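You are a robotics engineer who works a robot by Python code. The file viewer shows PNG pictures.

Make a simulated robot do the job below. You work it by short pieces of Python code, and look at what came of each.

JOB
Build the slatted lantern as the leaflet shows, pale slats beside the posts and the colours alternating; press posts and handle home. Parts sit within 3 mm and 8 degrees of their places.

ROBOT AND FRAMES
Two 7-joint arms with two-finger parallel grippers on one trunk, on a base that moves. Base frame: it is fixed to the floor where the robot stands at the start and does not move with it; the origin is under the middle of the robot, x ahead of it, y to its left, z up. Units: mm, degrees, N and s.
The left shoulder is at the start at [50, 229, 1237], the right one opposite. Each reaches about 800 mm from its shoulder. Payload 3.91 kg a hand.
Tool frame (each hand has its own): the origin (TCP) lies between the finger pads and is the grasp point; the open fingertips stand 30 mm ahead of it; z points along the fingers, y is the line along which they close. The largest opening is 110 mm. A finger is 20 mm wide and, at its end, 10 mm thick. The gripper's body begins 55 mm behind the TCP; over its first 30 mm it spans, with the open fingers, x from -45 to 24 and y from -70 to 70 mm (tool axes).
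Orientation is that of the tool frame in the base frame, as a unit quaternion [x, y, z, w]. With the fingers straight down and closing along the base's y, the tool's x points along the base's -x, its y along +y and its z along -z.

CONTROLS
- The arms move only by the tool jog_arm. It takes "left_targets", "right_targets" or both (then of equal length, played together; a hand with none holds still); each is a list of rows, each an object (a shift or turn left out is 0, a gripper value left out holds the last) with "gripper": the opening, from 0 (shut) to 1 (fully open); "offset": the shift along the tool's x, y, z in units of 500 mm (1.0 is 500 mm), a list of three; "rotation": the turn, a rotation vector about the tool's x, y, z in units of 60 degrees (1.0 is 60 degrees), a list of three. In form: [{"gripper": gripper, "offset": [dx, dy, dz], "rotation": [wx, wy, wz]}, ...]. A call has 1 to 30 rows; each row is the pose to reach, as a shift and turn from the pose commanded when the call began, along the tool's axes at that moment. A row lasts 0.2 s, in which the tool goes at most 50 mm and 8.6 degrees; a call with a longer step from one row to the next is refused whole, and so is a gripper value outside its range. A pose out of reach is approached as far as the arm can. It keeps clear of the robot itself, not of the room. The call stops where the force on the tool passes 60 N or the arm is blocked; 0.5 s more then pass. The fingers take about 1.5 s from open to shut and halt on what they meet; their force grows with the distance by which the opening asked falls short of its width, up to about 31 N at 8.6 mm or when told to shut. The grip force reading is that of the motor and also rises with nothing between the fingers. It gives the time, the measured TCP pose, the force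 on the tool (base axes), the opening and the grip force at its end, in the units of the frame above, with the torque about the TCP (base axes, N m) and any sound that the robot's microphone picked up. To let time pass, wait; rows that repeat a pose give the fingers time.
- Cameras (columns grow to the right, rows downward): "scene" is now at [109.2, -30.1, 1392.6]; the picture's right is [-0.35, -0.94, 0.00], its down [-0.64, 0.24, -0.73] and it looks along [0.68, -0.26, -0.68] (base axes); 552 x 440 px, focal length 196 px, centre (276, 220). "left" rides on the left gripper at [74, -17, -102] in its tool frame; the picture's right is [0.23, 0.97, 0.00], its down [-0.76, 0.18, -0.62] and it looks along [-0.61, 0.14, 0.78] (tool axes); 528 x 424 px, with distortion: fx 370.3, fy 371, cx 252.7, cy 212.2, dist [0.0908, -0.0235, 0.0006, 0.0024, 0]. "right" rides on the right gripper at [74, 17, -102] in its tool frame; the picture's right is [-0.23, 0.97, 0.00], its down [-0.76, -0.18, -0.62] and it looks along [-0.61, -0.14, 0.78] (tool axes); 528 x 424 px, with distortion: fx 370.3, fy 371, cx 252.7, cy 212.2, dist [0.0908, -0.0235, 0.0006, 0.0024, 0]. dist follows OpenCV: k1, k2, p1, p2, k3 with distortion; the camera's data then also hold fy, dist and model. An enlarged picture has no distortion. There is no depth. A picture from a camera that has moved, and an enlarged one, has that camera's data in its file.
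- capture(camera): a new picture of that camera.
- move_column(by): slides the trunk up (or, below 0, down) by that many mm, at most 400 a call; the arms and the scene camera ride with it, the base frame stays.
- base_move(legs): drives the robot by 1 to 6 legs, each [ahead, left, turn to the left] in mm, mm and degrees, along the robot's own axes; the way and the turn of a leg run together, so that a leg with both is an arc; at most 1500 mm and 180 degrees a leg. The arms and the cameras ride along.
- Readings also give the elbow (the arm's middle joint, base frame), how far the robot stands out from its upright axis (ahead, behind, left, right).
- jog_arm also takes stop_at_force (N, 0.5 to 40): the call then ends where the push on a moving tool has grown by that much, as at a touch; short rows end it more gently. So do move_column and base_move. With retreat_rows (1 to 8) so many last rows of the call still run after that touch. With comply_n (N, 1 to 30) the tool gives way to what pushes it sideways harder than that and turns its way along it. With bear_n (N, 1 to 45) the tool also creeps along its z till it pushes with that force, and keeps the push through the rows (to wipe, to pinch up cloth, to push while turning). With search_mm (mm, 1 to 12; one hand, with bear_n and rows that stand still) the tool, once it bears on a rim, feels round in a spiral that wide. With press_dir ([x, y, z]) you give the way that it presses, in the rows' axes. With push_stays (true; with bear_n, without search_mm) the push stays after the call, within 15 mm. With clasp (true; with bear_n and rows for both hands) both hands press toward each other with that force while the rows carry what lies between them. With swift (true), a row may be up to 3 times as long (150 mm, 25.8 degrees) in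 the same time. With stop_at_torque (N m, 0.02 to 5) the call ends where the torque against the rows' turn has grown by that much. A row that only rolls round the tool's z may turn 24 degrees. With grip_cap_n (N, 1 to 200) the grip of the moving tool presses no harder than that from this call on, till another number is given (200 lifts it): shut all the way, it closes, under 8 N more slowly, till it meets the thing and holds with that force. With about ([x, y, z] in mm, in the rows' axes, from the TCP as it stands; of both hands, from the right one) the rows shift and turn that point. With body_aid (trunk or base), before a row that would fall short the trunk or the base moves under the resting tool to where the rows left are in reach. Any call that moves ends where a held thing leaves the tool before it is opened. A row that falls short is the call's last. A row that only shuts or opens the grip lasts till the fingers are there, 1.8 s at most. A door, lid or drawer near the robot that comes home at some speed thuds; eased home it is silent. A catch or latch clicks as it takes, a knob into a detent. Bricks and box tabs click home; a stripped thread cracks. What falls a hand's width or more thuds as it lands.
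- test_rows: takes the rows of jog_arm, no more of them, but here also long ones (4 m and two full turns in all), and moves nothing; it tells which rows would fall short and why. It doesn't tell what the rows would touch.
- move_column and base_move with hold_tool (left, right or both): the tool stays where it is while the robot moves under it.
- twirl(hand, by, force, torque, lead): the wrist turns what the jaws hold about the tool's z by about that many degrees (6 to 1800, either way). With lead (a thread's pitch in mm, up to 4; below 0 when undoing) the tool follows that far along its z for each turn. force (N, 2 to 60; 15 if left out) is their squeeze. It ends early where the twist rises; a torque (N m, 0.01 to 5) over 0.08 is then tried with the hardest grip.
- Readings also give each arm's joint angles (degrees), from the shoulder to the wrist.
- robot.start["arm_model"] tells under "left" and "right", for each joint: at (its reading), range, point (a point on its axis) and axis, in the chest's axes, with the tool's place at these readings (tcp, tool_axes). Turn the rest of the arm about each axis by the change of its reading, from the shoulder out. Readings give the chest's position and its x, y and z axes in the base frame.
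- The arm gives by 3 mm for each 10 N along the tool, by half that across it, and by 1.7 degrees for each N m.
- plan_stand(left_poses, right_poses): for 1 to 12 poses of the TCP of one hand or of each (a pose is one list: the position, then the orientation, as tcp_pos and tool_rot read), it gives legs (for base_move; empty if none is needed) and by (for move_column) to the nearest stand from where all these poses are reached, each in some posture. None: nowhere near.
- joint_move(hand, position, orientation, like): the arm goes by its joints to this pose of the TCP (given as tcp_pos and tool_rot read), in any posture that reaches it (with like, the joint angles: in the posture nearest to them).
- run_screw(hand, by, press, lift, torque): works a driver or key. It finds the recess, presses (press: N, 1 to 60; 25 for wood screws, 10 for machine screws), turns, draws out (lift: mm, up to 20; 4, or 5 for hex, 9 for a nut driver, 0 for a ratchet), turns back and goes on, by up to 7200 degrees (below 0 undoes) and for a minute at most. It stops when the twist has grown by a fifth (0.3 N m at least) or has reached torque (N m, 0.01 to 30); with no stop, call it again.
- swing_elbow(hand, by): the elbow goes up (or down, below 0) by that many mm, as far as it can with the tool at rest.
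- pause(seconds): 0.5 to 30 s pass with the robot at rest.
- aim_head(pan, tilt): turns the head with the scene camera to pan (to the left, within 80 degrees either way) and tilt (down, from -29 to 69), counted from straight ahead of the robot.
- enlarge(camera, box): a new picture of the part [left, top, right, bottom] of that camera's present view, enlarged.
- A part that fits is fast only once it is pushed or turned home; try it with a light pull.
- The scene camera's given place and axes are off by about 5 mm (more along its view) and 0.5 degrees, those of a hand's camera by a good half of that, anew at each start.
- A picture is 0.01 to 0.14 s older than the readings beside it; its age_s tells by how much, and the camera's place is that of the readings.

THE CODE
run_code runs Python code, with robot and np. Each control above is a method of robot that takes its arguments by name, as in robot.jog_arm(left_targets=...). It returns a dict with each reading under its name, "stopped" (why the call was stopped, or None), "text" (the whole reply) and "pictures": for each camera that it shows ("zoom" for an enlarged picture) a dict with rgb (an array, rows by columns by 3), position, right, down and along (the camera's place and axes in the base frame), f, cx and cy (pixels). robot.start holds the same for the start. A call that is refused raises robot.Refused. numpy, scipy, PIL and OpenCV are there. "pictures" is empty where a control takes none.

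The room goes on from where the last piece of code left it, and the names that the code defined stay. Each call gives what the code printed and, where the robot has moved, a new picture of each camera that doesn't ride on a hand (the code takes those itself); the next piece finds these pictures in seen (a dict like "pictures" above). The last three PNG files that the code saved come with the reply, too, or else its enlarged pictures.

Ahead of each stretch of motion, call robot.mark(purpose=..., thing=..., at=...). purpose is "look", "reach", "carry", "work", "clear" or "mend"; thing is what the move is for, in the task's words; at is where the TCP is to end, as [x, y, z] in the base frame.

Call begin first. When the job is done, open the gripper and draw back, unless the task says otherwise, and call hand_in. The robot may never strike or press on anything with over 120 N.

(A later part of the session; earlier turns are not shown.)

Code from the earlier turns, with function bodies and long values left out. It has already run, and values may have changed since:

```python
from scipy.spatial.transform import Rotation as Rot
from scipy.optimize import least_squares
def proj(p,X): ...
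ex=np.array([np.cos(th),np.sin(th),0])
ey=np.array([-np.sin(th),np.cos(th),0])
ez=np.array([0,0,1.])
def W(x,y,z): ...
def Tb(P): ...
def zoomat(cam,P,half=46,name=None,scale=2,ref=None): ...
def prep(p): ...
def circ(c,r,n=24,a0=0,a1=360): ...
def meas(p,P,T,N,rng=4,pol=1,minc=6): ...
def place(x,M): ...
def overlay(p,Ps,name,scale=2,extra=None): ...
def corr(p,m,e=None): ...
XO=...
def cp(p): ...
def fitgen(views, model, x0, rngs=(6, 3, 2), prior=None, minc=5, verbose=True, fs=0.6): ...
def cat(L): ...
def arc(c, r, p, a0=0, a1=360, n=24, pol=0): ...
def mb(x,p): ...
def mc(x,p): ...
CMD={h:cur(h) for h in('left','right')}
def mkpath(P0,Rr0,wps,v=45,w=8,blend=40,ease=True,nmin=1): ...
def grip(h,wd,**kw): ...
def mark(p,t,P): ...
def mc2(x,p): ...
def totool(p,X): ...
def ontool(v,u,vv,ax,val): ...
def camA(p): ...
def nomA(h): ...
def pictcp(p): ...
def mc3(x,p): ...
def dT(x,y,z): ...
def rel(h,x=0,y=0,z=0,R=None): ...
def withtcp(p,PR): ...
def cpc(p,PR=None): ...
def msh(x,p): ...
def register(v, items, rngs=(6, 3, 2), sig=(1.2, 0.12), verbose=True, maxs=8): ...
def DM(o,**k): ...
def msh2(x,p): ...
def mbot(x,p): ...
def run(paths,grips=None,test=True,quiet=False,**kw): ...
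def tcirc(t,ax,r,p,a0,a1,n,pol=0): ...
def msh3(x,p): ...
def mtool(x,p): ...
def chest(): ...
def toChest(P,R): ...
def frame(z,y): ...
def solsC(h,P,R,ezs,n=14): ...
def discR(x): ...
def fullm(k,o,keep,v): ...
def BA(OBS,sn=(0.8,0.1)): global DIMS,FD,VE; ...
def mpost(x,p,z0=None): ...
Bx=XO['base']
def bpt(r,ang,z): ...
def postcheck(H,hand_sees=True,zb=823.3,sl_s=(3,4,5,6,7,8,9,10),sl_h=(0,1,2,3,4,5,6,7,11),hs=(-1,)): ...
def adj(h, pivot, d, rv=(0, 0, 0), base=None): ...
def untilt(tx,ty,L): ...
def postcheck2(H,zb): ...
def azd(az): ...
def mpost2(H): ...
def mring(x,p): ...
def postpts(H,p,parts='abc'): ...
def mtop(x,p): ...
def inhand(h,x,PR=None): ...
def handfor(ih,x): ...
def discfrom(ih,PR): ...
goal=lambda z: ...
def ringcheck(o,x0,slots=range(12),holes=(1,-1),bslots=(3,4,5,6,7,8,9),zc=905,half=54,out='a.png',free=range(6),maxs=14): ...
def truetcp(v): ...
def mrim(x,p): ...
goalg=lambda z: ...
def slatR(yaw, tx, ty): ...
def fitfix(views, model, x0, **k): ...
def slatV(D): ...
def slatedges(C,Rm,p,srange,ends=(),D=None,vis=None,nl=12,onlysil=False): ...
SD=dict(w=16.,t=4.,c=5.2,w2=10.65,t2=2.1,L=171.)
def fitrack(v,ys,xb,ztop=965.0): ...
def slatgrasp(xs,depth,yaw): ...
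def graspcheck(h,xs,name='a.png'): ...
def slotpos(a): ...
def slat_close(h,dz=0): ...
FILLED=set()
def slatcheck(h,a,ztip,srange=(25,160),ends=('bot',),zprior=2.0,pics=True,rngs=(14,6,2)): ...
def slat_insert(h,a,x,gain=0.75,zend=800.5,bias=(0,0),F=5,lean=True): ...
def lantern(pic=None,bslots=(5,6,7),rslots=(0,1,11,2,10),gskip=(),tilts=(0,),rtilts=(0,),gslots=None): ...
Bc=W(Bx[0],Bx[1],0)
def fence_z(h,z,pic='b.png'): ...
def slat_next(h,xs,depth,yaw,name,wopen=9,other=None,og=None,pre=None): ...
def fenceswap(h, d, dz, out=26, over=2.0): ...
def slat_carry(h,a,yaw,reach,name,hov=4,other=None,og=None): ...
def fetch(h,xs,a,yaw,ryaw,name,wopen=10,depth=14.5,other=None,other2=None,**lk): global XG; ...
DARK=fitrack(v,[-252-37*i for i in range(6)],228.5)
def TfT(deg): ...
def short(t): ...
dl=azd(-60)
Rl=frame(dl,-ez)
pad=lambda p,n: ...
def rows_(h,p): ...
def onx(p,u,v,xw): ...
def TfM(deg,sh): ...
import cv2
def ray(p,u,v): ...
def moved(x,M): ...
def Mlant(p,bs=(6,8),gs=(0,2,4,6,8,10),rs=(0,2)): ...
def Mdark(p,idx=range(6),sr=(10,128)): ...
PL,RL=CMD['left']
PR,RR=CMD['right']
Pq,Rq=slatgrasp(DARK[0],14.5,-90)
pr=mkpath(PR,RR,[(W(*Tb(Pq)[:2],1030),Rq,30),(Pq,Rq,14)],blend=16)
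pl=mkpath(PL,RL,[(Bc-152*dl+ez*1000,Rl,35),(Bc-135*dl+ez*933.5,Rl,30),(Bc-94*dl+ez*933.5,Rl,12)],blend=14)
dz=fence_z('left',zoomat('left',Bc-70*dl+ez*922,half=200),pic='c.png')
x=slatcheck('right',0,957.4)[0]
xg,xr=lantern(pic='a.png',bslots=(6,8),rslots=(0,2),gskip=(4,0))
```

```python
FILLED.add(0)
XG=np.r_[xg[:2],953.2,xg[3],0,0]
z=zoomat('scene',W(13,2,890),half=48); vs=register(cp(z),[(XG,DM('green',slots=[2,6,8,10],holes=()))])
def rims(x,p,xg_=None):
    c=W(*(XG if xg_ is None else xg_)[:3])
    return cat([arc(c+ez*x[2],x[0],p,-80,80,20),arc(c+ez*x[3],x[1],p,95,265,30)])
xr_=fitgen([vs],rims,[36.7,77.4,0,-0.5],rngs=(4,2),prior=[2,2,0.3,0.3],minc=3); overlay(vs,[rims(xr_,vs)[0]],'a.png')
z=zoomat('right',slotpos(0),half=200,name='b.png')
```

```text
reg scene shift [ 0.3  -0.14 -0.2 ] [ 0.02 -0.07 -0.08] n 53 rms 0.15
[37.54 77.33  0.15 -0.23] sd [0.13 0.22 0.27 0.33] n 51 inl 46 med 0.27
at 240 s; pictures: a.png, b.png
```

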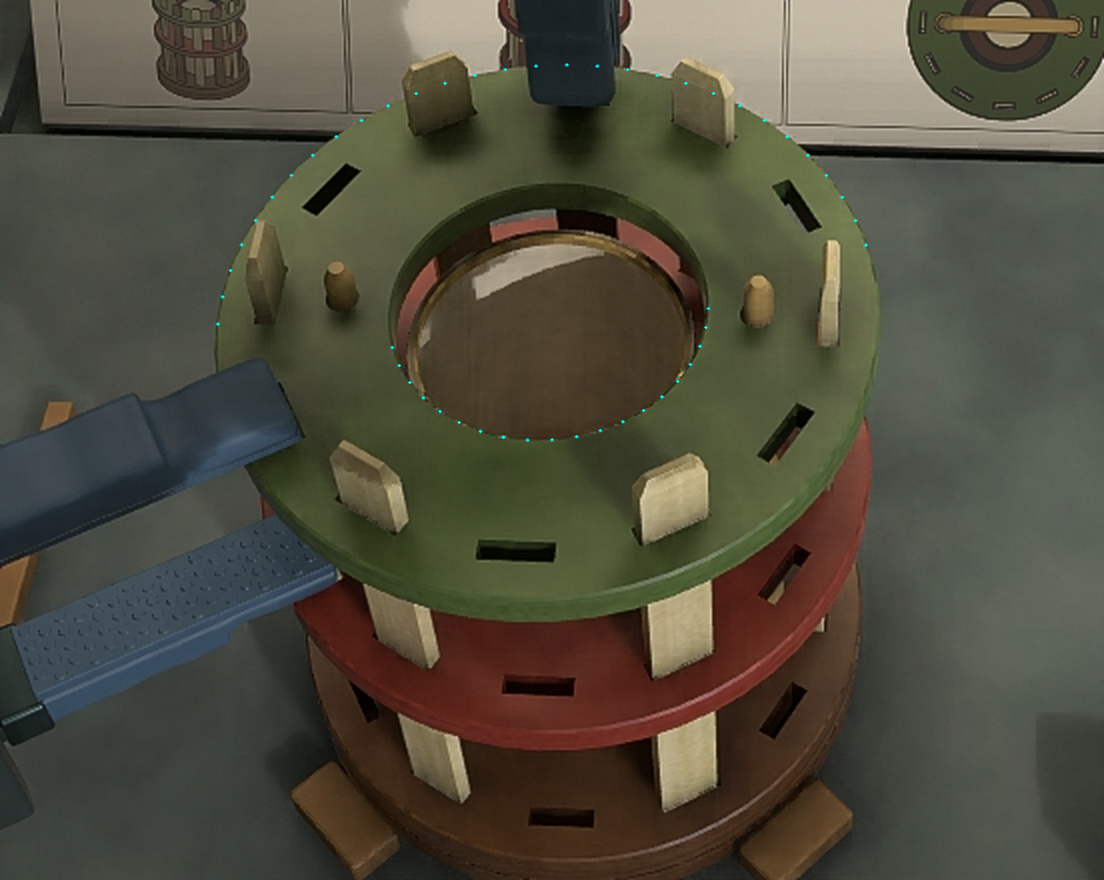

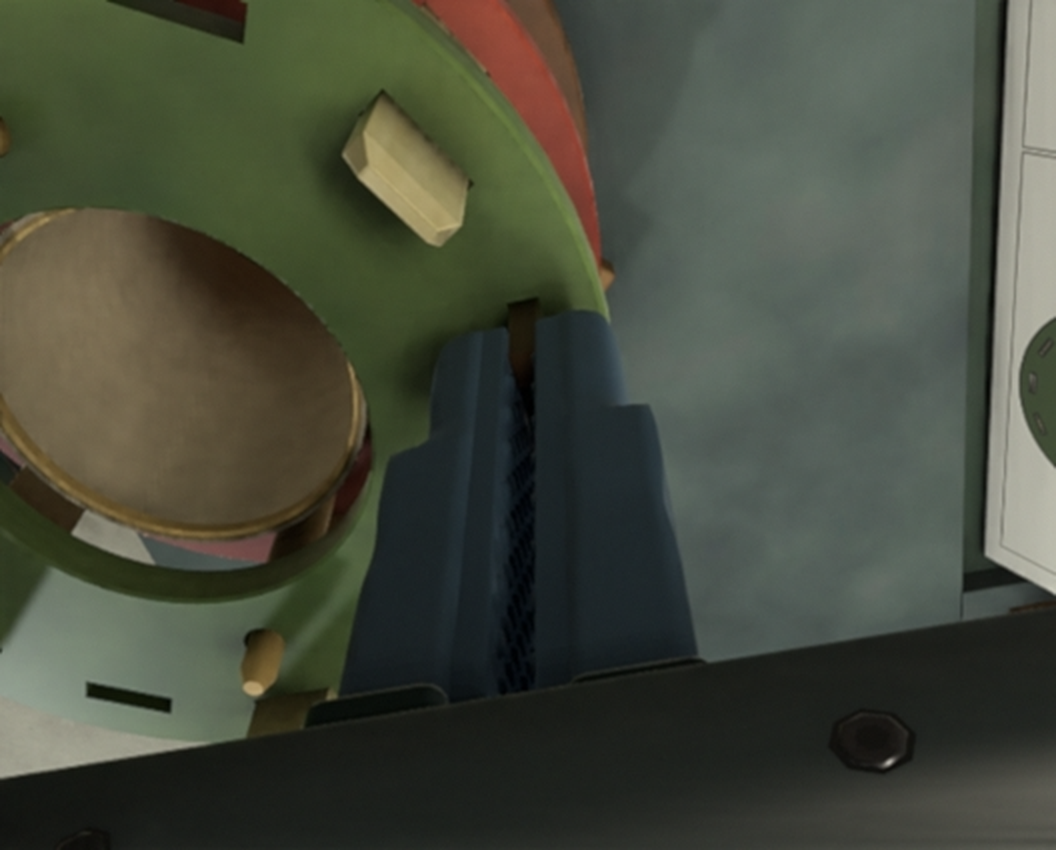

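```python
ESC=register(cp(zoomat('scene',W(13,2,890),half=48)),[(XO['base'],DM('base',slots=[6,8],holes=()))],verbose=False)['e']; print(ESC)
COVER=set([4])
def greenM(p,xg_,slots,inner=(-180,170,36)):
    c=W(*xg_[:3]); Q=Rot.from_rotvec(np.radians(xg_[4]*ex+xg_[5]*ey))
    A=cat([arc(c+ez*0.1,37.5,p,*inner),arc(c-ez*0.25,77.35,p,95,265,36)])
    L=[(Q.apply(A[0]-c)+c,Q.apply(A[1]),Q.apply(A[2]),A[3])]
    if slots: M=place(xg_,DM('green',slots=slots,holes=())); L.append((*M,np.ones(len(M[0]))))
    return cat(L)
def register2(v,M,rngs=(8,4,2),sig=(1.2,0.12),e0=None):
    e=np.zeros(6) if e0 is None else np.array(e0,float); e00=e.copy()
    for rng in rngs:
        q,n,ok=meas(corr(v,e),*M[:3],rng,M[3],3)
        f=lambda y:np.r_[((proj(corr(v,y),M[0])-q)*n).sum(1)[ok],0.3*(y-e00)/np.array([sig[0]]*3+[sig[1]]*3)]
        r=least_squares(f,e,loss='cauchy',f_scale=0.5); e=r.x
    res=np.zeros(len(ok)); res[ok]=r.fun[:-6]; ok&=np.abs(res)<1.2
    out=corr(v,e); out['m']=(q,n,ok); out['e']=e; return out
def slatcheck(h,a,ztip,srange=(25,160),ends=('bot',),zprior=2.0,pics=True,rngs=(14,6,2)):
    k=int(round(a/30))%12; Sp=slotpos(a); free=[i for i in range(12) if i!=k and i not in FILLED and i not in COVER]
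    zs=cp(zoomat('scene',(Sp+W(13,1,953))/2+ez*45,half=52)); vs=register2(zs,greenM(zs,XG,free),e0=ESC,rngs=(5,3,2))
    zw=cpc(zoomat(h,(Sp*2+W(13,1,953))/3,half=170)); vh=register2(zw,greenM(zw,XG,free),rngs=(12,6,3,2))
    zz=zoomat(h,Sp+ez*70,half=72); vz=corr(cpc(zz),vh['e'])
    print('reg n',vs['m'][2].sum(),vh['m'][2].sum(),'scene',vs['e'],'hand',vh['e'])
    s=Tb(Sp); x0=np.array([s[0],s[1],ztip,a+XG[3],0,0])
    def pose_(x): Rm=slatR(*x[3:6]); return W(*x[:3])+SD['L']*Rm[:,2],Rm
    def m(x,p): return slatedges(*pose_(x),p,srange if p['cam']=='scene' else (max(srange[0],44),srange[1]),ends,None,pose_(x0),nl=16)
    x=fitgen([vs,vz],m,x0,rngs=rngs,prior=[4,4,zprior,1,4,4],minc=3)
    if pics:
        overlay(vs,[m(x,vs)[0],vs['m'][0][vs['m'][2]]],'a.png'); overlay(vh,[m(x,vh)[0],vh['m'][0][vh['m'][2]]],'b.png')
    n=azd(a+XG[3]); t=np.cross(ez,n); e=W(*x[:3])-Sp; l=dT(x[4],x[5],0)
    print(f"tip: radial {e@n:.2f} tangential {e@t:.2f} height {e[2]:.2f} | lean/170: radial {l@n:.2f} tangential {l@t:.2f} | yaw {x[3]-x0[3]:.2f}")
    return x,vs,vh
def lantern(pic=None,skip=()):
    v=corr(cp(zoomat('scene',W(13,2,890),half=48)),ESC); free=[i for i in range(12) if i not in FILLED and i not in COVER and i not in skip]
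    xg=fitgen([v],lambda x,p:greenM(p,x,free),XG,rngs=(5,3,2),prior=[3,3,1,0.4,2,4],minc=3,verbose=False)
    print('green',xg-[Bx[0],Bx[1],0,Bx[3],0,0])
    if pic: overlay(v,[greenM(v,xg,free)[0]],pic)
    return xg,None
x=fetch('right',DARK[1],60,-30,-90,'dark slat')
```

```text
[-0.11 -0.11  0.21  0.03 -0.04 -0.13]
 err right [ 1.78 -0.38  0.22] [ 0.17  0.15 -0.2 ]
t=243.1 stopped=None
 right: T[ 228.73 -289.82  980.7 ] F[ 0.4 -0.1  0.3] Tq[-0.02  0.   -0.01] w=19.6 g=0.0 q=[  90.   33. -107.   51.  -79.   77.  -64.] el=[ -46. -397. 1235.]
[ 224.92 -285.52  964.98    3.54   -3.4     0.9 ] sd [0.19 0.63 0.1  0.29 0.19 0.48] n 38 inl 37 med 0.1
hand [ 226.95 -289.44  980.48]
Traceback (most recent call last):
  File "code120", line 38, in <module>
    x=fetch('right',DARK[1],60,-30,-90,'dark slat')
  File "code99", line 5, in fetch
    hp=Tb(CMD[h][0]); assert abs(x[0]-hp[0])<5.5 and abs(x[1]-hp[1])<3
                             ^^^^^^^^^^^^^^^^^^^^^^^^^^^^^^^^^^^^^^^^^
AssertionError
at 243 s; pictures: scene, a.png
```

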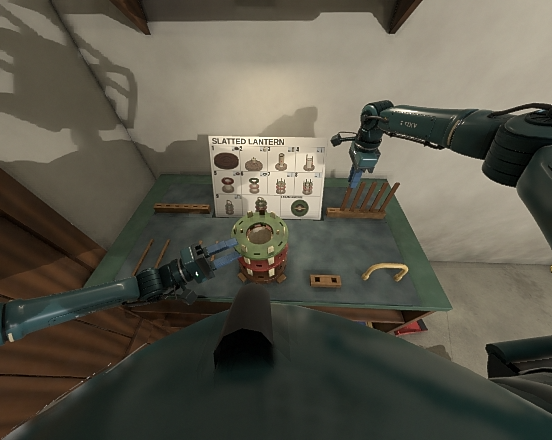

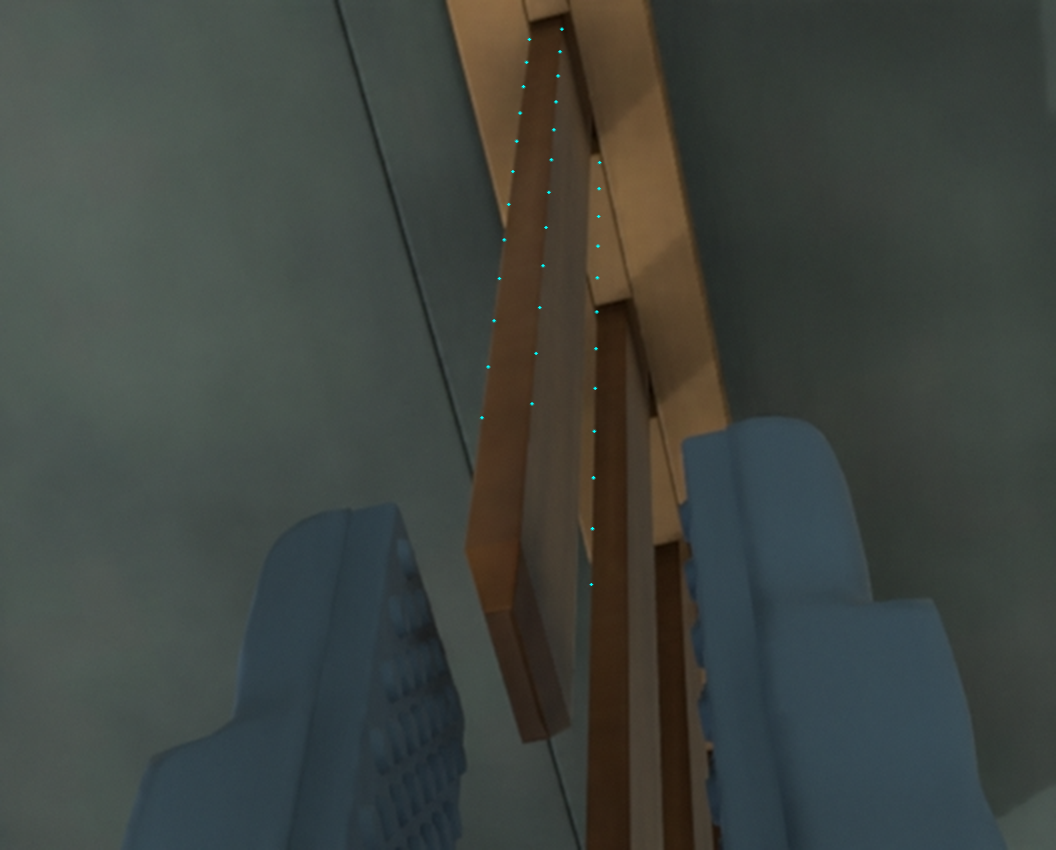

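```python
def graspcheck(h,xs,name='a.png'):
    z=zoomat(h,W(xs[0],xs[1],925),half=110); v=cpc(z)
    x0=np.r_[xs[:3],0,xs[0]-xs[4],xs[5]]
    m=lambda x,p:slatedges(W(*x[:3]),slatR(*x[3:6]),p,(14,128),('top',),None,(W(*x0[:3]),slatR(0,0,0)))
    x=fitgen([v],m,x0,rngs=(12,5,2),prior=[4,3,1,0.05,4,0.5],minc=3); overlay(v,[m(x,v)[0]],name); print('hand',Tb(CMD[h][0])); return x
xq=graspcheck('right',DARK[1],'c.png')
hp=Tb(CMD['right'][0]); assert abs(xq[0]-hp[0])<5.5 and abs(xq[1]-hp[1])<3
xg,_=lantern(); XG=np.r_[xg[:2],953.2,xg[3],0,0]; assert abs(xg[4])<1 and abs(xg[5])<1
slat_close('right')
slat_carry('right',60,-30,187.5,'dark slat')
x=slatcheck('right',60,956.8)[0]
```

```text
[ 223.7  -287.31  965.58   -0.01   -3.41    1.23] sd [0.11 0.4  0.65 0.05 0.23 0.63] n 68 inl 63 med 0.21
hand [ 226.95 -289.44  980.48]
green [  0.08   0.44 953.08  -0.47  -0.06  -0.14]
w 3.1 g 31.2 F [0.2, 0.3, 0.4]
 err right [-0.54 -1.17 -0.5 ] [ 0.07  0.22 -0.31]
t=247.5 stopped=None
 right: T[  46.9    57.23 1144.2 ] F[-0.6 -0.4  0.1] Tq[-0.02 -0.01 -0.02] w=2.9 g=31.0 q=[108.   1. -98.  70. -71.  89. -73.] el=[ -42. -228. 1332.]
reg n 98 65 scene [ 0.72 -0.82  0.39 -0.04 -0.13 -0.09] hand [-5.47 -0.43 -5.35 -0.02  0.96  0.04]
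[ 46.86  58.73 948.59  60.47  -2.29  -1.66] sd [0.09 0.07 0.33 0.15 0.18 0.13] n 125 inl 115 med 0.27
tip: radial -0.01 tangential 0.67 height -4.61 | lean/170: radial -2.60 tangential 1.12 | yaw 1.24
at 248 s; pictures: scene, c.png, a.png, b.png
```

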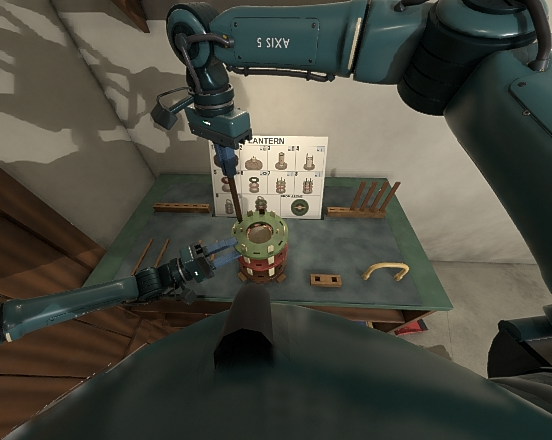

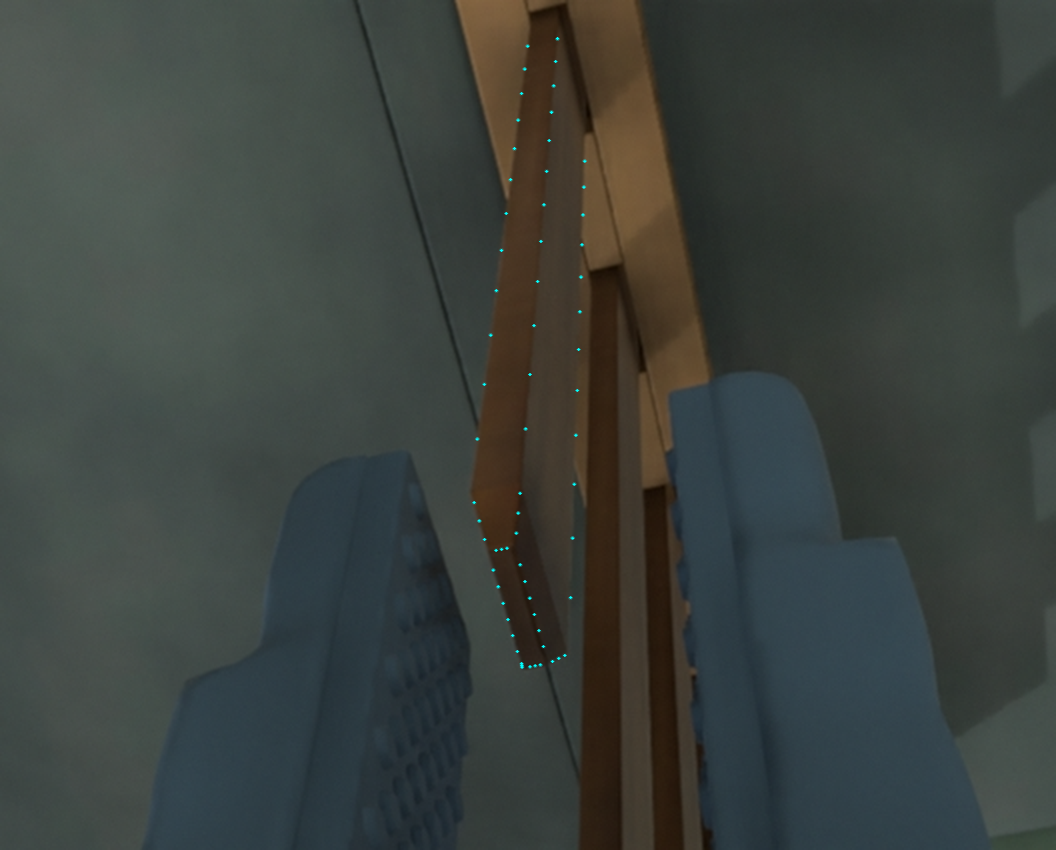

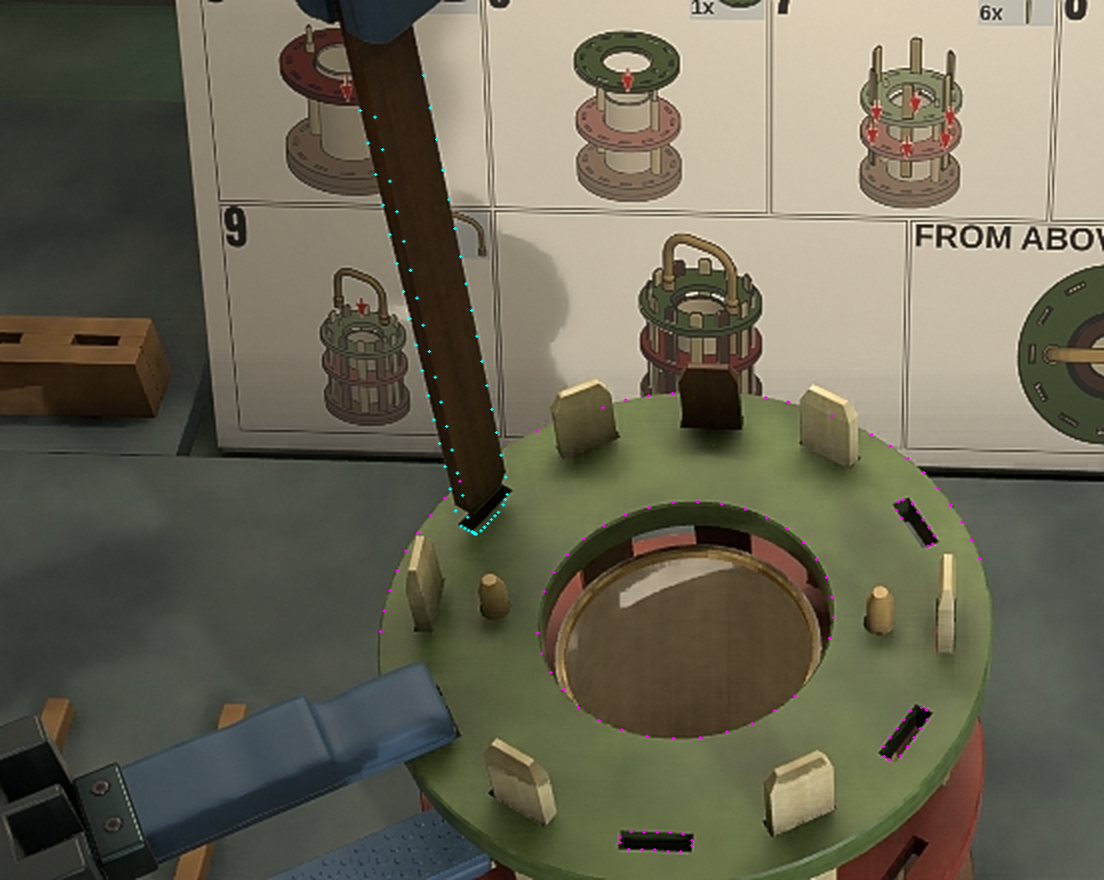

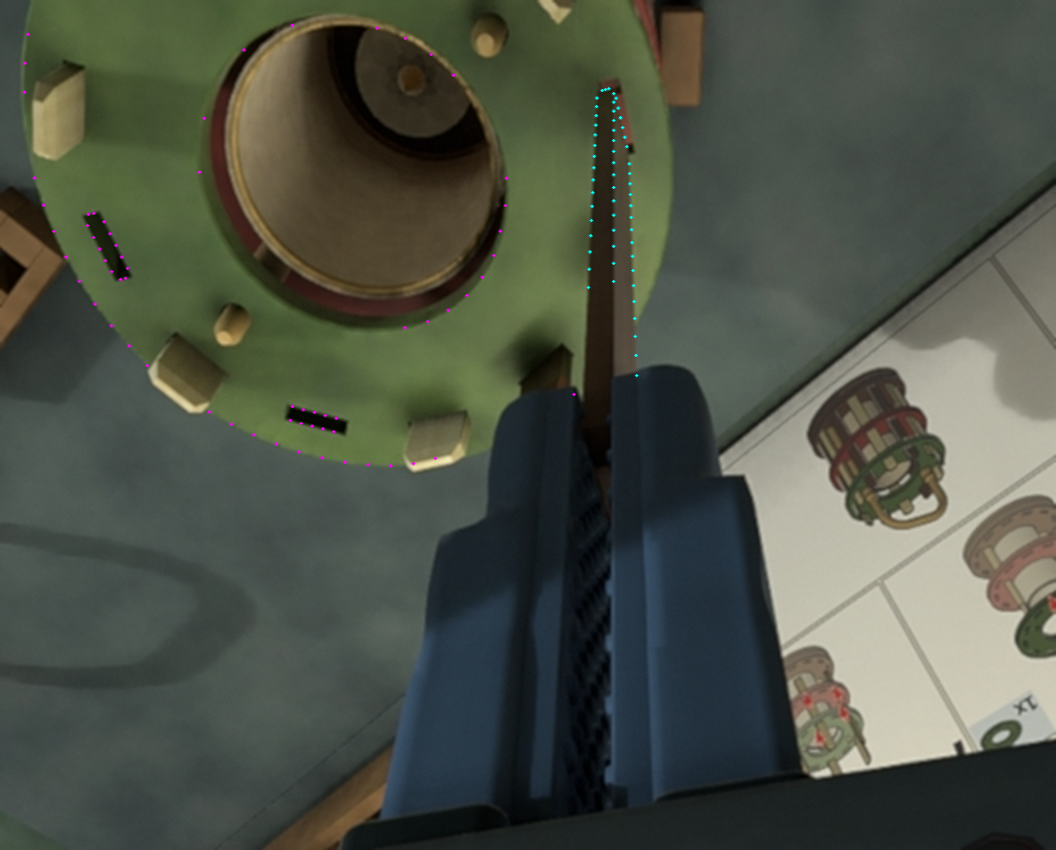

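```python
def greenview(p):
    f=cv2.GaussianBlur(p['rgb'].astype(np.float32),(0,0),0.7); g=(f[...,1]-0.4*f[...,0]-0.6*f[...,2])*2
    q=dict(p); q['_f']=np.dstack([g,g,g])/1.7; return q
RG=[37.5,77.35]
def greenM(p,xg_,slots,rg=None):
    rg=RG if rg is None else rg
    c=W(*xg_[:3]); Q=Rot.from_rotvec(np.radians(xg_[4]*ex+xg_[5]*ey)); L=[]; c0=W(*XG[:3])
    cam=np.array(p.get('pos0',p['position']))
    for r,r0,sg,n in ((rg[0],37.5,-1,48),(rg[1],77.35,1,72)):
        P,T,N=circ([0,0,0],r,n); N=N*sg; vis=((cam-c0-P*r0/r)*N).sum(1)>0
        P=P+ez*np.where(vis,-9.85,-0.15)[:,None]
        L.append((Q.apply(P)+c,Q.apply(T),Q.apply(N),np.full(n,-1.),np.ones(n)))
    if slots: M=place(xg_,DM('green',slots=slots,holes=())); L.append((*M,np.ones(len(M[0])),np.zeros(len(M[0]))))
    return cat(L)
def meas2(p,pg,M,rng):
    q,n,ok=meas(p,*M[:3],rng,M[3],4); q2,n2,ok2=meas(pg,*M[:3],rng,M[3],4); s=M[4]>0
    q[s]=q2[s]; ok[s]=ok2[s]; return q,n,ok
rob=lambda r,f:np.sign(r)*f*np.sqrt(np.log1p((r/f)**2))
def register2(v,M,rngs=(8,4,2),sig=(1.2,0.15),e0=None):
    e=np.zeros(6) if e0 is None else np.array(e0,float); e00=e.copy(); prep(v); vg=greenview(v)
    for rng in rngs:
        q,n,ok=meas2(corr(v,e),corr(vg,e),M,rng)
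        dat=lambda y:((proj(corr(v,y),M[0])-q)*n).sum(1)[ok]
        f=lambda y:np.r_[rob(dat(y),max(0.5,rng/6)),0.7*(y-e00)/np.array([sig[0]]*3+[sig[1]]*3)]
        e=least_squares(f,e).x
    res=np.zeros(len(ok)); res[ok]=dat(e); ok&=np.abs(res)<1.0
    out=corr(v,e); out['m']=(q,n,ok); out['e']=e; out['res']=res; return out
def fitgreen(v,free,x0,prior,rngs=(5,3,2),withr=False):
    prep(v); vg=greenview(v); x=np.r_[x0,RG]; x00=x.copy(); pr=np.r_[prior,[2,2] if withr else [1e-3,1e-3]]
    for rng in rngs:
        q,n,ok=meas2(v,vg,greenM(v,x[:6],free,x[6:]),rng)
        dat=lambda y:((proj(v,greenM(v,y[:6],free,y[6:])[0])-q)*n).sum(1)[ok]
        x=least_squares(lambda y:np.r_[rob(dat(y),0.5),0.5*(y-x00)/pr],x).x
    res=np.zeros(len(ok)); res[ok]=dat(x); ok&=np.abs(res)<1.0
    return x,(q,n,ok)
v=corr(cp(zoomat('scene',W(13,2,890),half=48)),ESC)
xx,m=fitgreen(v,[6,8,10],XG,[3,3,0.3,0.4,0.3,0.3],withr=True); print(xx-np.r_[Bx[:2],0,Bx[3],0,0,0,0],m[2].sum(),len(m[2])); overlay(v,[m[0][m[2]]],'a.png')
zw=cpc(zoomat('right',(slotpos(60)*2+W(13,1,953))/3,half=170)); vh=register2(zw,greenM(zw,np.r_[xx[:2],953.2,xx[3],0,0],[8,10],xx[6:]),rngs=(10,5,3,2)); print(vh['e'],vh['m'][2].sum()); overlay(vh,[vh['m'][0][vh['m'][2]]],'b.png')
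```

```text
[ -0.15   0.42 953.31  -0.5   -0.07   0.03  37.22  77.64] 135 162
[-1.12 -1.03 -0.54  0.04 -0.13  0.03] 106
at 248 s; pictures: a.png, b.png
```

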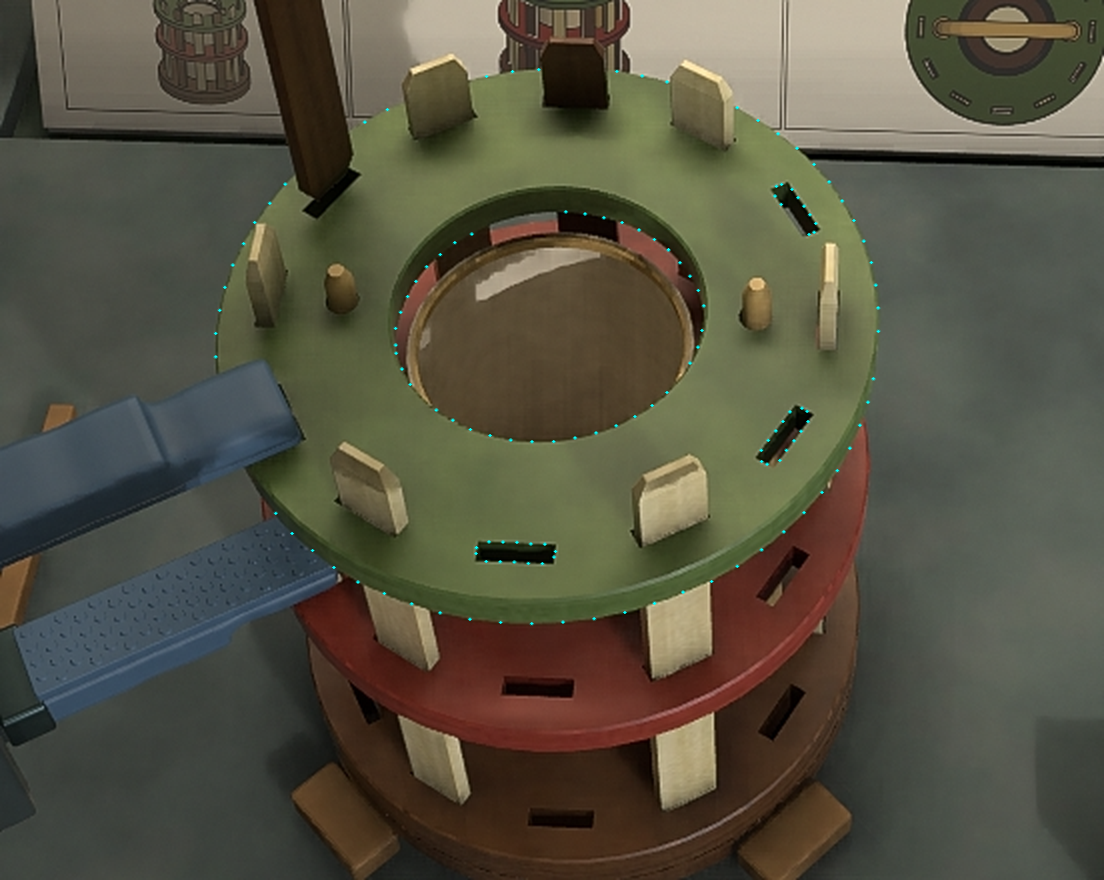

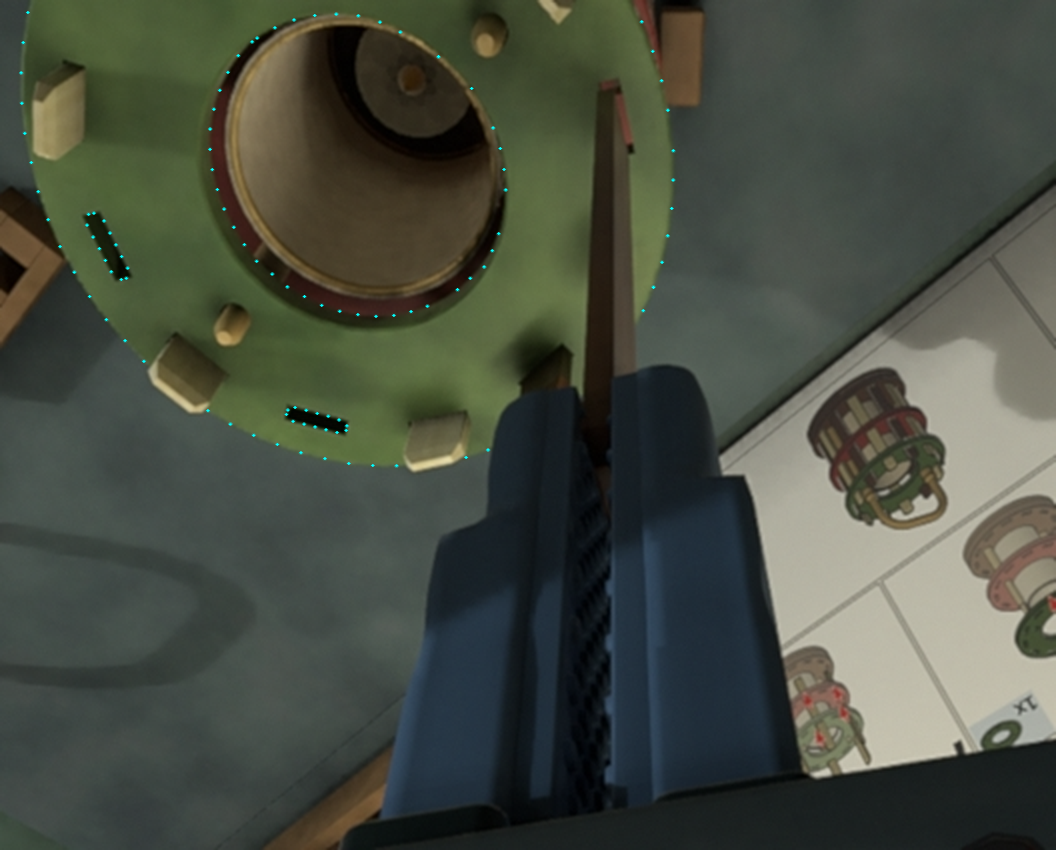

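```python
RG=list(xx[6:]); XG=np.r_[xx[:2],953.2,xx[3],0,0]
def fitg(views,model,x0,rngs,prior,xs=None,minc=3,verbose=True):
    x=np.array(x0 if xs is None else xs,float); x0=np.array(x0,float)
    for rng in rngs:
        ms=[]
        for p in views:
            P,T,N,pol=model(x,p)[:4]; ms.append(meas(p,P,T,N,rng,pol,minc))
        dat=lambda y:np.concatenate([((proj(p,model(y,p)[0])-q)*n).sum(1)[ok] for p,(q,n,ok) in zip(views,ms)])
        r=least_squares(lambda y:np.r_[rob(dat(y),max(0.5,rng/8)),0.7*(y-x0)/np.array(prior)],x); x=r.x
    d=dat(x)
    if verbose: print(np.round(x,2),'sd',np.round(np.sqrt(np.diag(np.linalg.pinv(r.jac.T@r.jac)))*0.5,2),'n',len(d),'inl',(np.abs(d)<1).sum(),'med',np.median(np.abs(d)).round(2))
    return x
def slatcheck(h,a,ztip,srange=(25,160),zprior=1.0,pics=True):
    k=int(round(a/30))%12; Sp=slotpos(a); free=[i for i in range(12) if i!=k and i not in FILLED and i not in COVER]
    zs=cp(zoomat('scene',(Sp+W(13,1,953))/2+ez*40,half=56)); vs=register2(zs,greenM(zs,XG,free),e0=ESC,rngs=(5,3,2))
    zw=cpc(zoomat(h,(Sp*2+W(13,1,953))/3,half=170)); vh=register2(zw,greenM(zw,XG,free),rngs=(10,5,3,2))
    zz=zoomat(h,Sp+ez*70,half=72); vz=corr(cpc(zz),vh['e'])
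    print('reg n',vs['m'][2].sum(),vh['m'][2].sum(),'scene',vs['e'],'hand',vh['e'])
    s=Tb(Sp); x0=np.array([s[0],s[1],ztip,a+XG[3],0,0])
    def pose_(x): Rm=slatR(*x[3:6]); return W(*x[:3])+SD['L']*Rm[:,2],Rm
    def mk(ends): return lambda x,p:slatedges(*pose_(x),p,srange if p['cam']=='scene' else (44,srange[1]),ends,None,pose_(x0),nl=16)
    m=mk(('bot',))
    x=fitg([vs,vz],mk(()),x0,(14,6,3),[4,4,0.3,0.7,3,3],verbose=False)
    x=fitg([vs,vz],m,x0,(4,3,2),[4,4,zprior,1,3,3],xs=x)
    if pics:
        overlay(vs,[m(x,vs)[0],vs['m'][0][vs['m'][2]]],'a.png'); overlay(vz,[m(x,vz)[0]],'b.png')
    n=azd(a+XG[3]); t=np.cross(ez,n); e=W(*x[:3])-Sp; l=dT(x[4],x[5],0)
    print(f"tip: radial {e@n:.2f} tangential {e@t:.2f} height {e[2]:.2f} | lean/170: radial {l@n:.2f} tangential {l@t:.2f} | yaw {x[3]-x0[3]:.2f}")
    return x,vs,vh
def lantern(pic=None,skip=()):
    v=corr(cp(zoomat('scene',W(13,2,890),half=48)),ESC); free=[i for i in range(12) if i not in FILLED and i not in COVER and i not in skip]
    xg,m=fitgreen(v,free,XG,[3,3,0.5,0.3,2,4]); xg=xg[:6]
    print('green',xg-[Bx[0],Bx[1],0,Bx[3],0,0],m[2].sum(),'/',len(m[2]))
    if pic: overlay(v,[m[0][m[2]]],pic)
    return xg,None
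x=slatcheck('right',60,957.0)[0]
```

```text
reg n 135 106 scene [-0.07  0.16  0.23  0.05 -0.05 -0.11] hand [-1.13 -1.06 -0.58  0.03 -0.13  0.03]
[ 45.89  58.18 957.2   59.29  -0.19  -0.27] sd [0.07 0.05 0.17 0.1  0.13 0.11] n 121 inl 118 med 0.17
tip: radial -0.85 tangential 1.06 height 4.00 | lean/170: radial -0.33 tangential 0.02 | yaw 0.09
at 248 s; pictures: a.png, b.png
```

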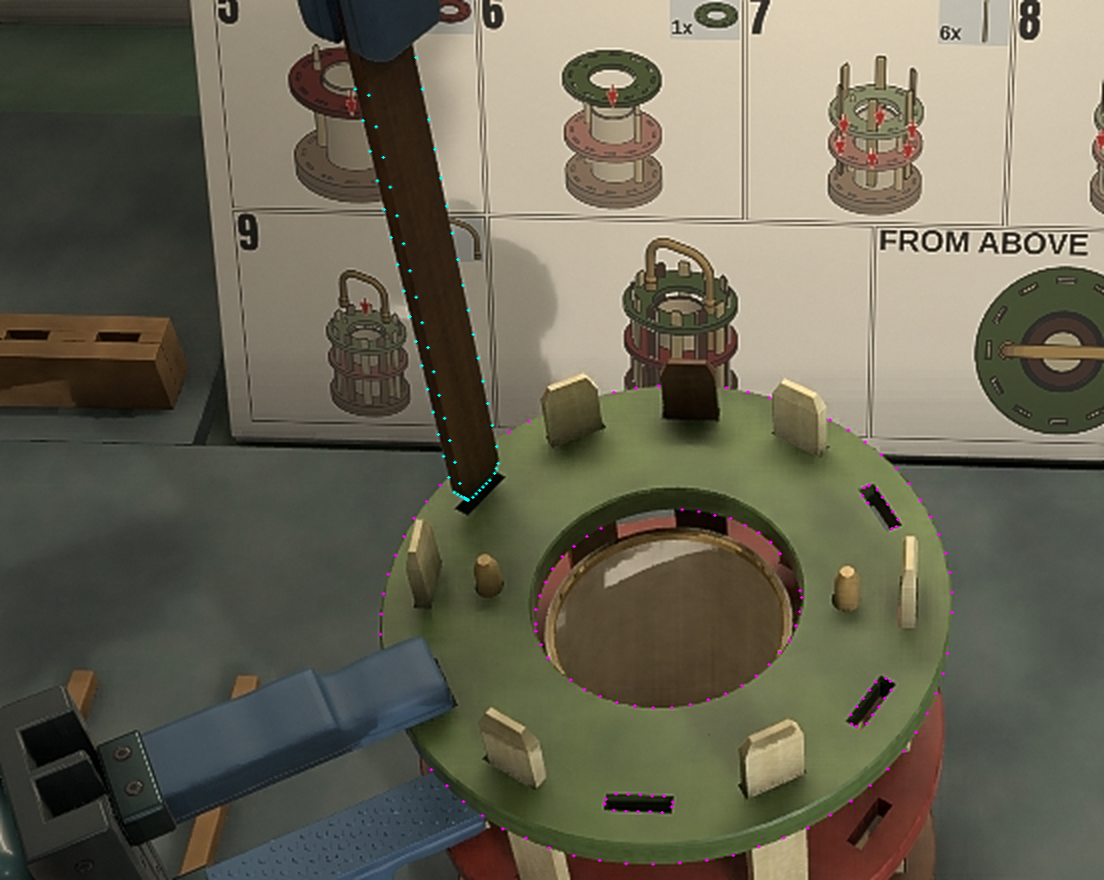

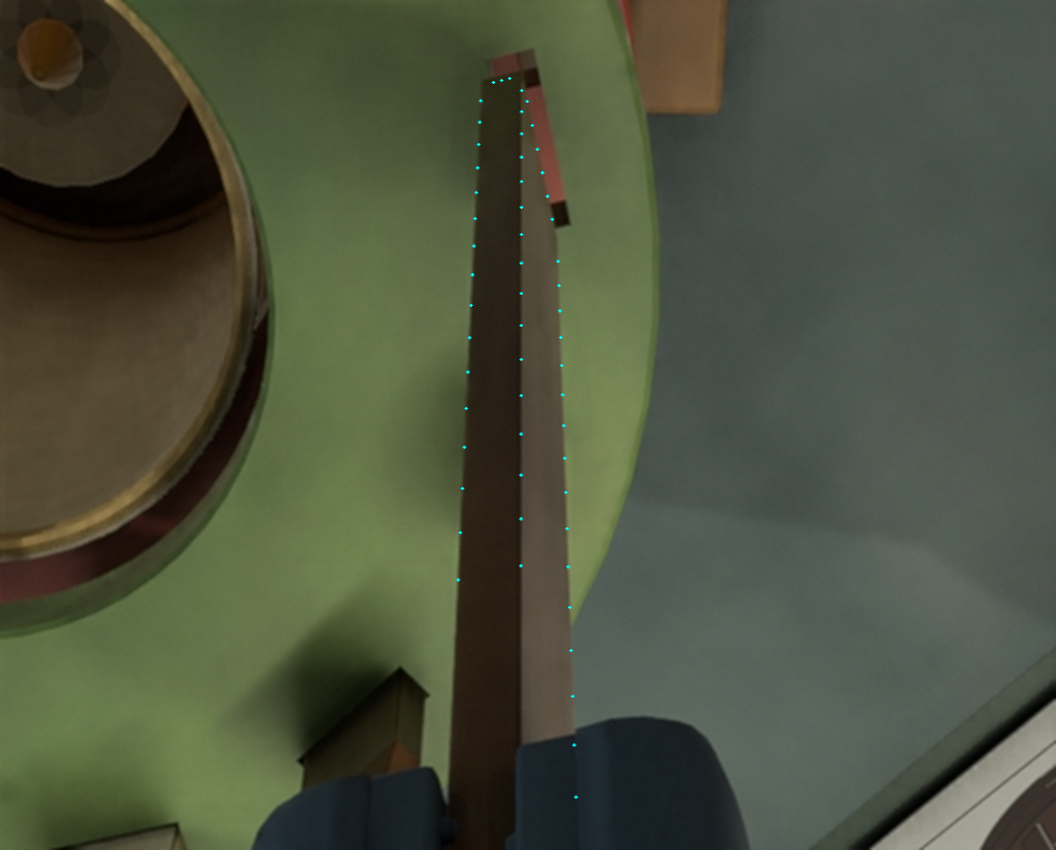

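```python
o,zt=slat_insert('right',60,x)
xg,_=lantern(pic='a.png',skip=(2,))
```

```text
t=256.1 stopped=stopped in row 23 (right hand): the force on the tool changed by as much as was asked; the commanded pose now lies on the row's line, as far along as the tool got
 right: T[ 50.23  60.37 989.  ] F[-1.2 -1.3  0.4] Tq[-0.03  0.03  0.01] w=2.9 g=31.8 q=[  94.   -0. -107.   71.  -80.   75.  -72.] el=[ -33. -219. 1256.]
tip z about 801.5
green [  0.7    0.7  953.37  -0.39  -0.01   1.08] 131 / 162
at 256 s; pictures: scene, a.png
```

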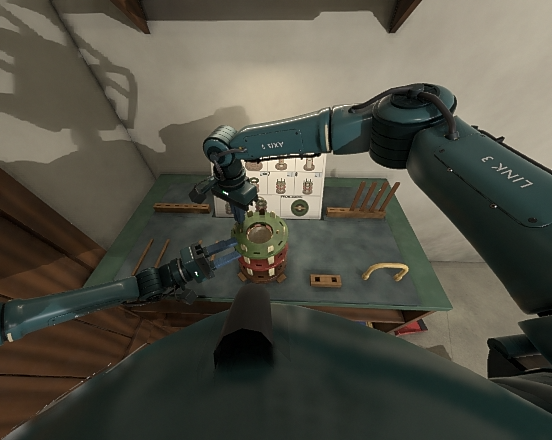

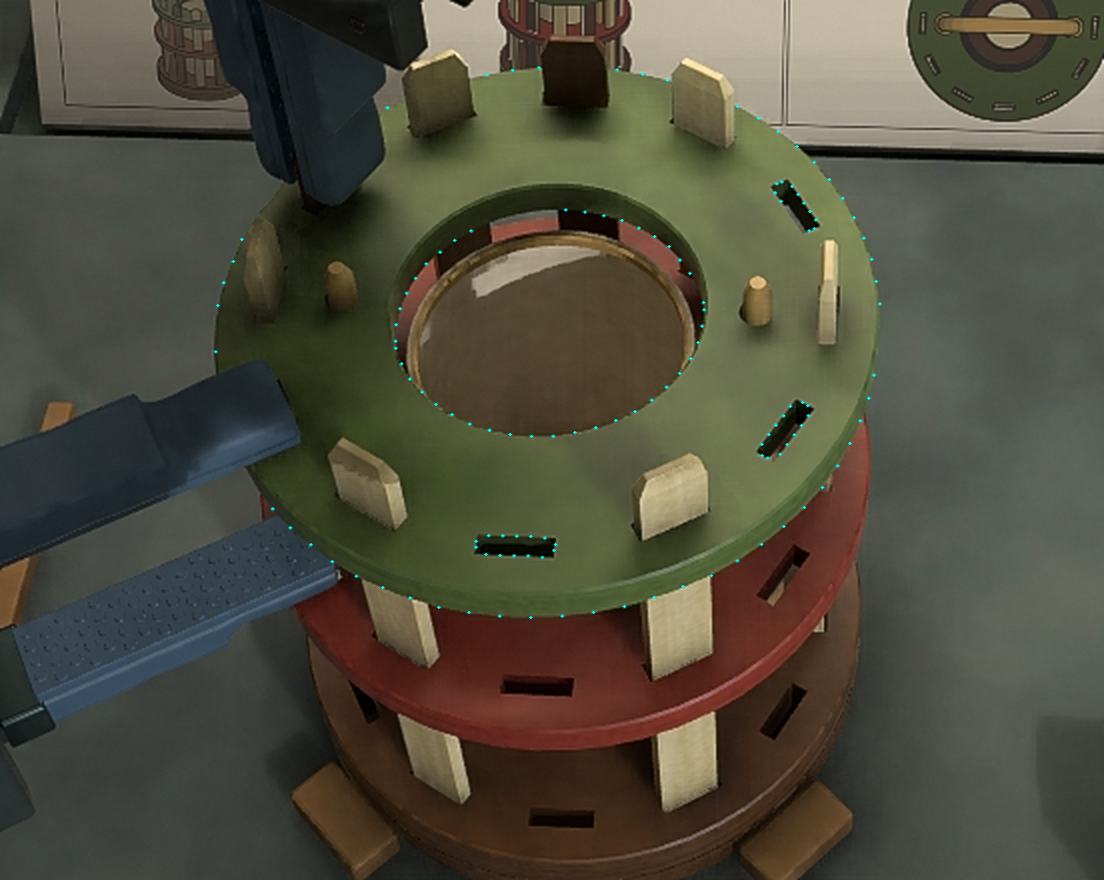

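```python
FILLED.add(2)
def fetch(h,xs,a,yaw,ryaw,name,wopen=10,depth=14.5,other=None,other2=None,**lk):
    global XG
    x=slat_next(h,xs,depth,ryaw,name,wopen=wopen,other=other)
    hp=Tb(CMD[h][0]); assert abs(x[0]-hp[0])<5.5 and abs(x[1]-hp[1])<3.5
    xg,xr=lantern(pic='c.png',**lk); XG=np.r_[xg[:2],953.2,xg[3],0,0]
    assert abs(xg[4])<1 and abs(xg[5])<1.5
    slat_close(h)
    slat_carry(h,a,yaw,202-depth,name,other=other2)
    return slatcheck(h,a,957.0)[0]
x=fetch('right',DARK[2],300,-150,-90,'dark slat')
```

```text
err right [0.72 0.84 0.62] [ 0.17  0.15 -0.2 ]
t=260.0 stopped=None
 right: T[ 227.4  -325.57  981.1 ] F[-0.3  0.   0.8] Tq[0.02 0.01 0.01] w=19.7 g=0.1 q=[  92.   36. -111.   50.  -76.   76.  -69.] el=[ -52. -412. 1243.]
[ 223.8  -325.24  964.98   -0.01   -3.56    1.31] sd [0.1  0.37 0.6  0.05 0.22 0.61] n 70 inl 67 med 0.17
hand [ 226.68 -326.4   980.48]
green [  0.37   0.57 953.34  -0.26  -0.05   0.04] 134 / 162
w 2.9 g 31.2 F [0.7, 0.6, -0.4]
 err right [0.45 0.55 1.8 ] [0.11 0.02 0.13]
t=264.2 stopped=None
 right: T[  46.86  -54.96 1146.5 ] F[-0.2 -1.  -0.2] Tq[-0.02  0.03 -0.02] w=2.9 g=31.2 q=[ 118.   20. -110.   91.  -64.   81.   43.] el=[ -59. -335. 1374.]
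reg n 123 103 scene [-0.04  0.18  0.21  0.06 -0.05 -0.14] hand [-0.43  1.33 -0.3  -0.05 -0.07 -0.06]
[ 45.9  -55.49 957.57 299.61  -0.21   0.62] sd [0.06 0.03 0.17 0.1  0.34 0.1 ] n 118 inl 111 med 0.24
tip: radial -0.26 tangential -0.43 height 4.37 | lean/170: radial -0.65 tangential 0.12 | yaw 0.16
at 264 s; pictures: scene, c.png, a.png, b.png
```

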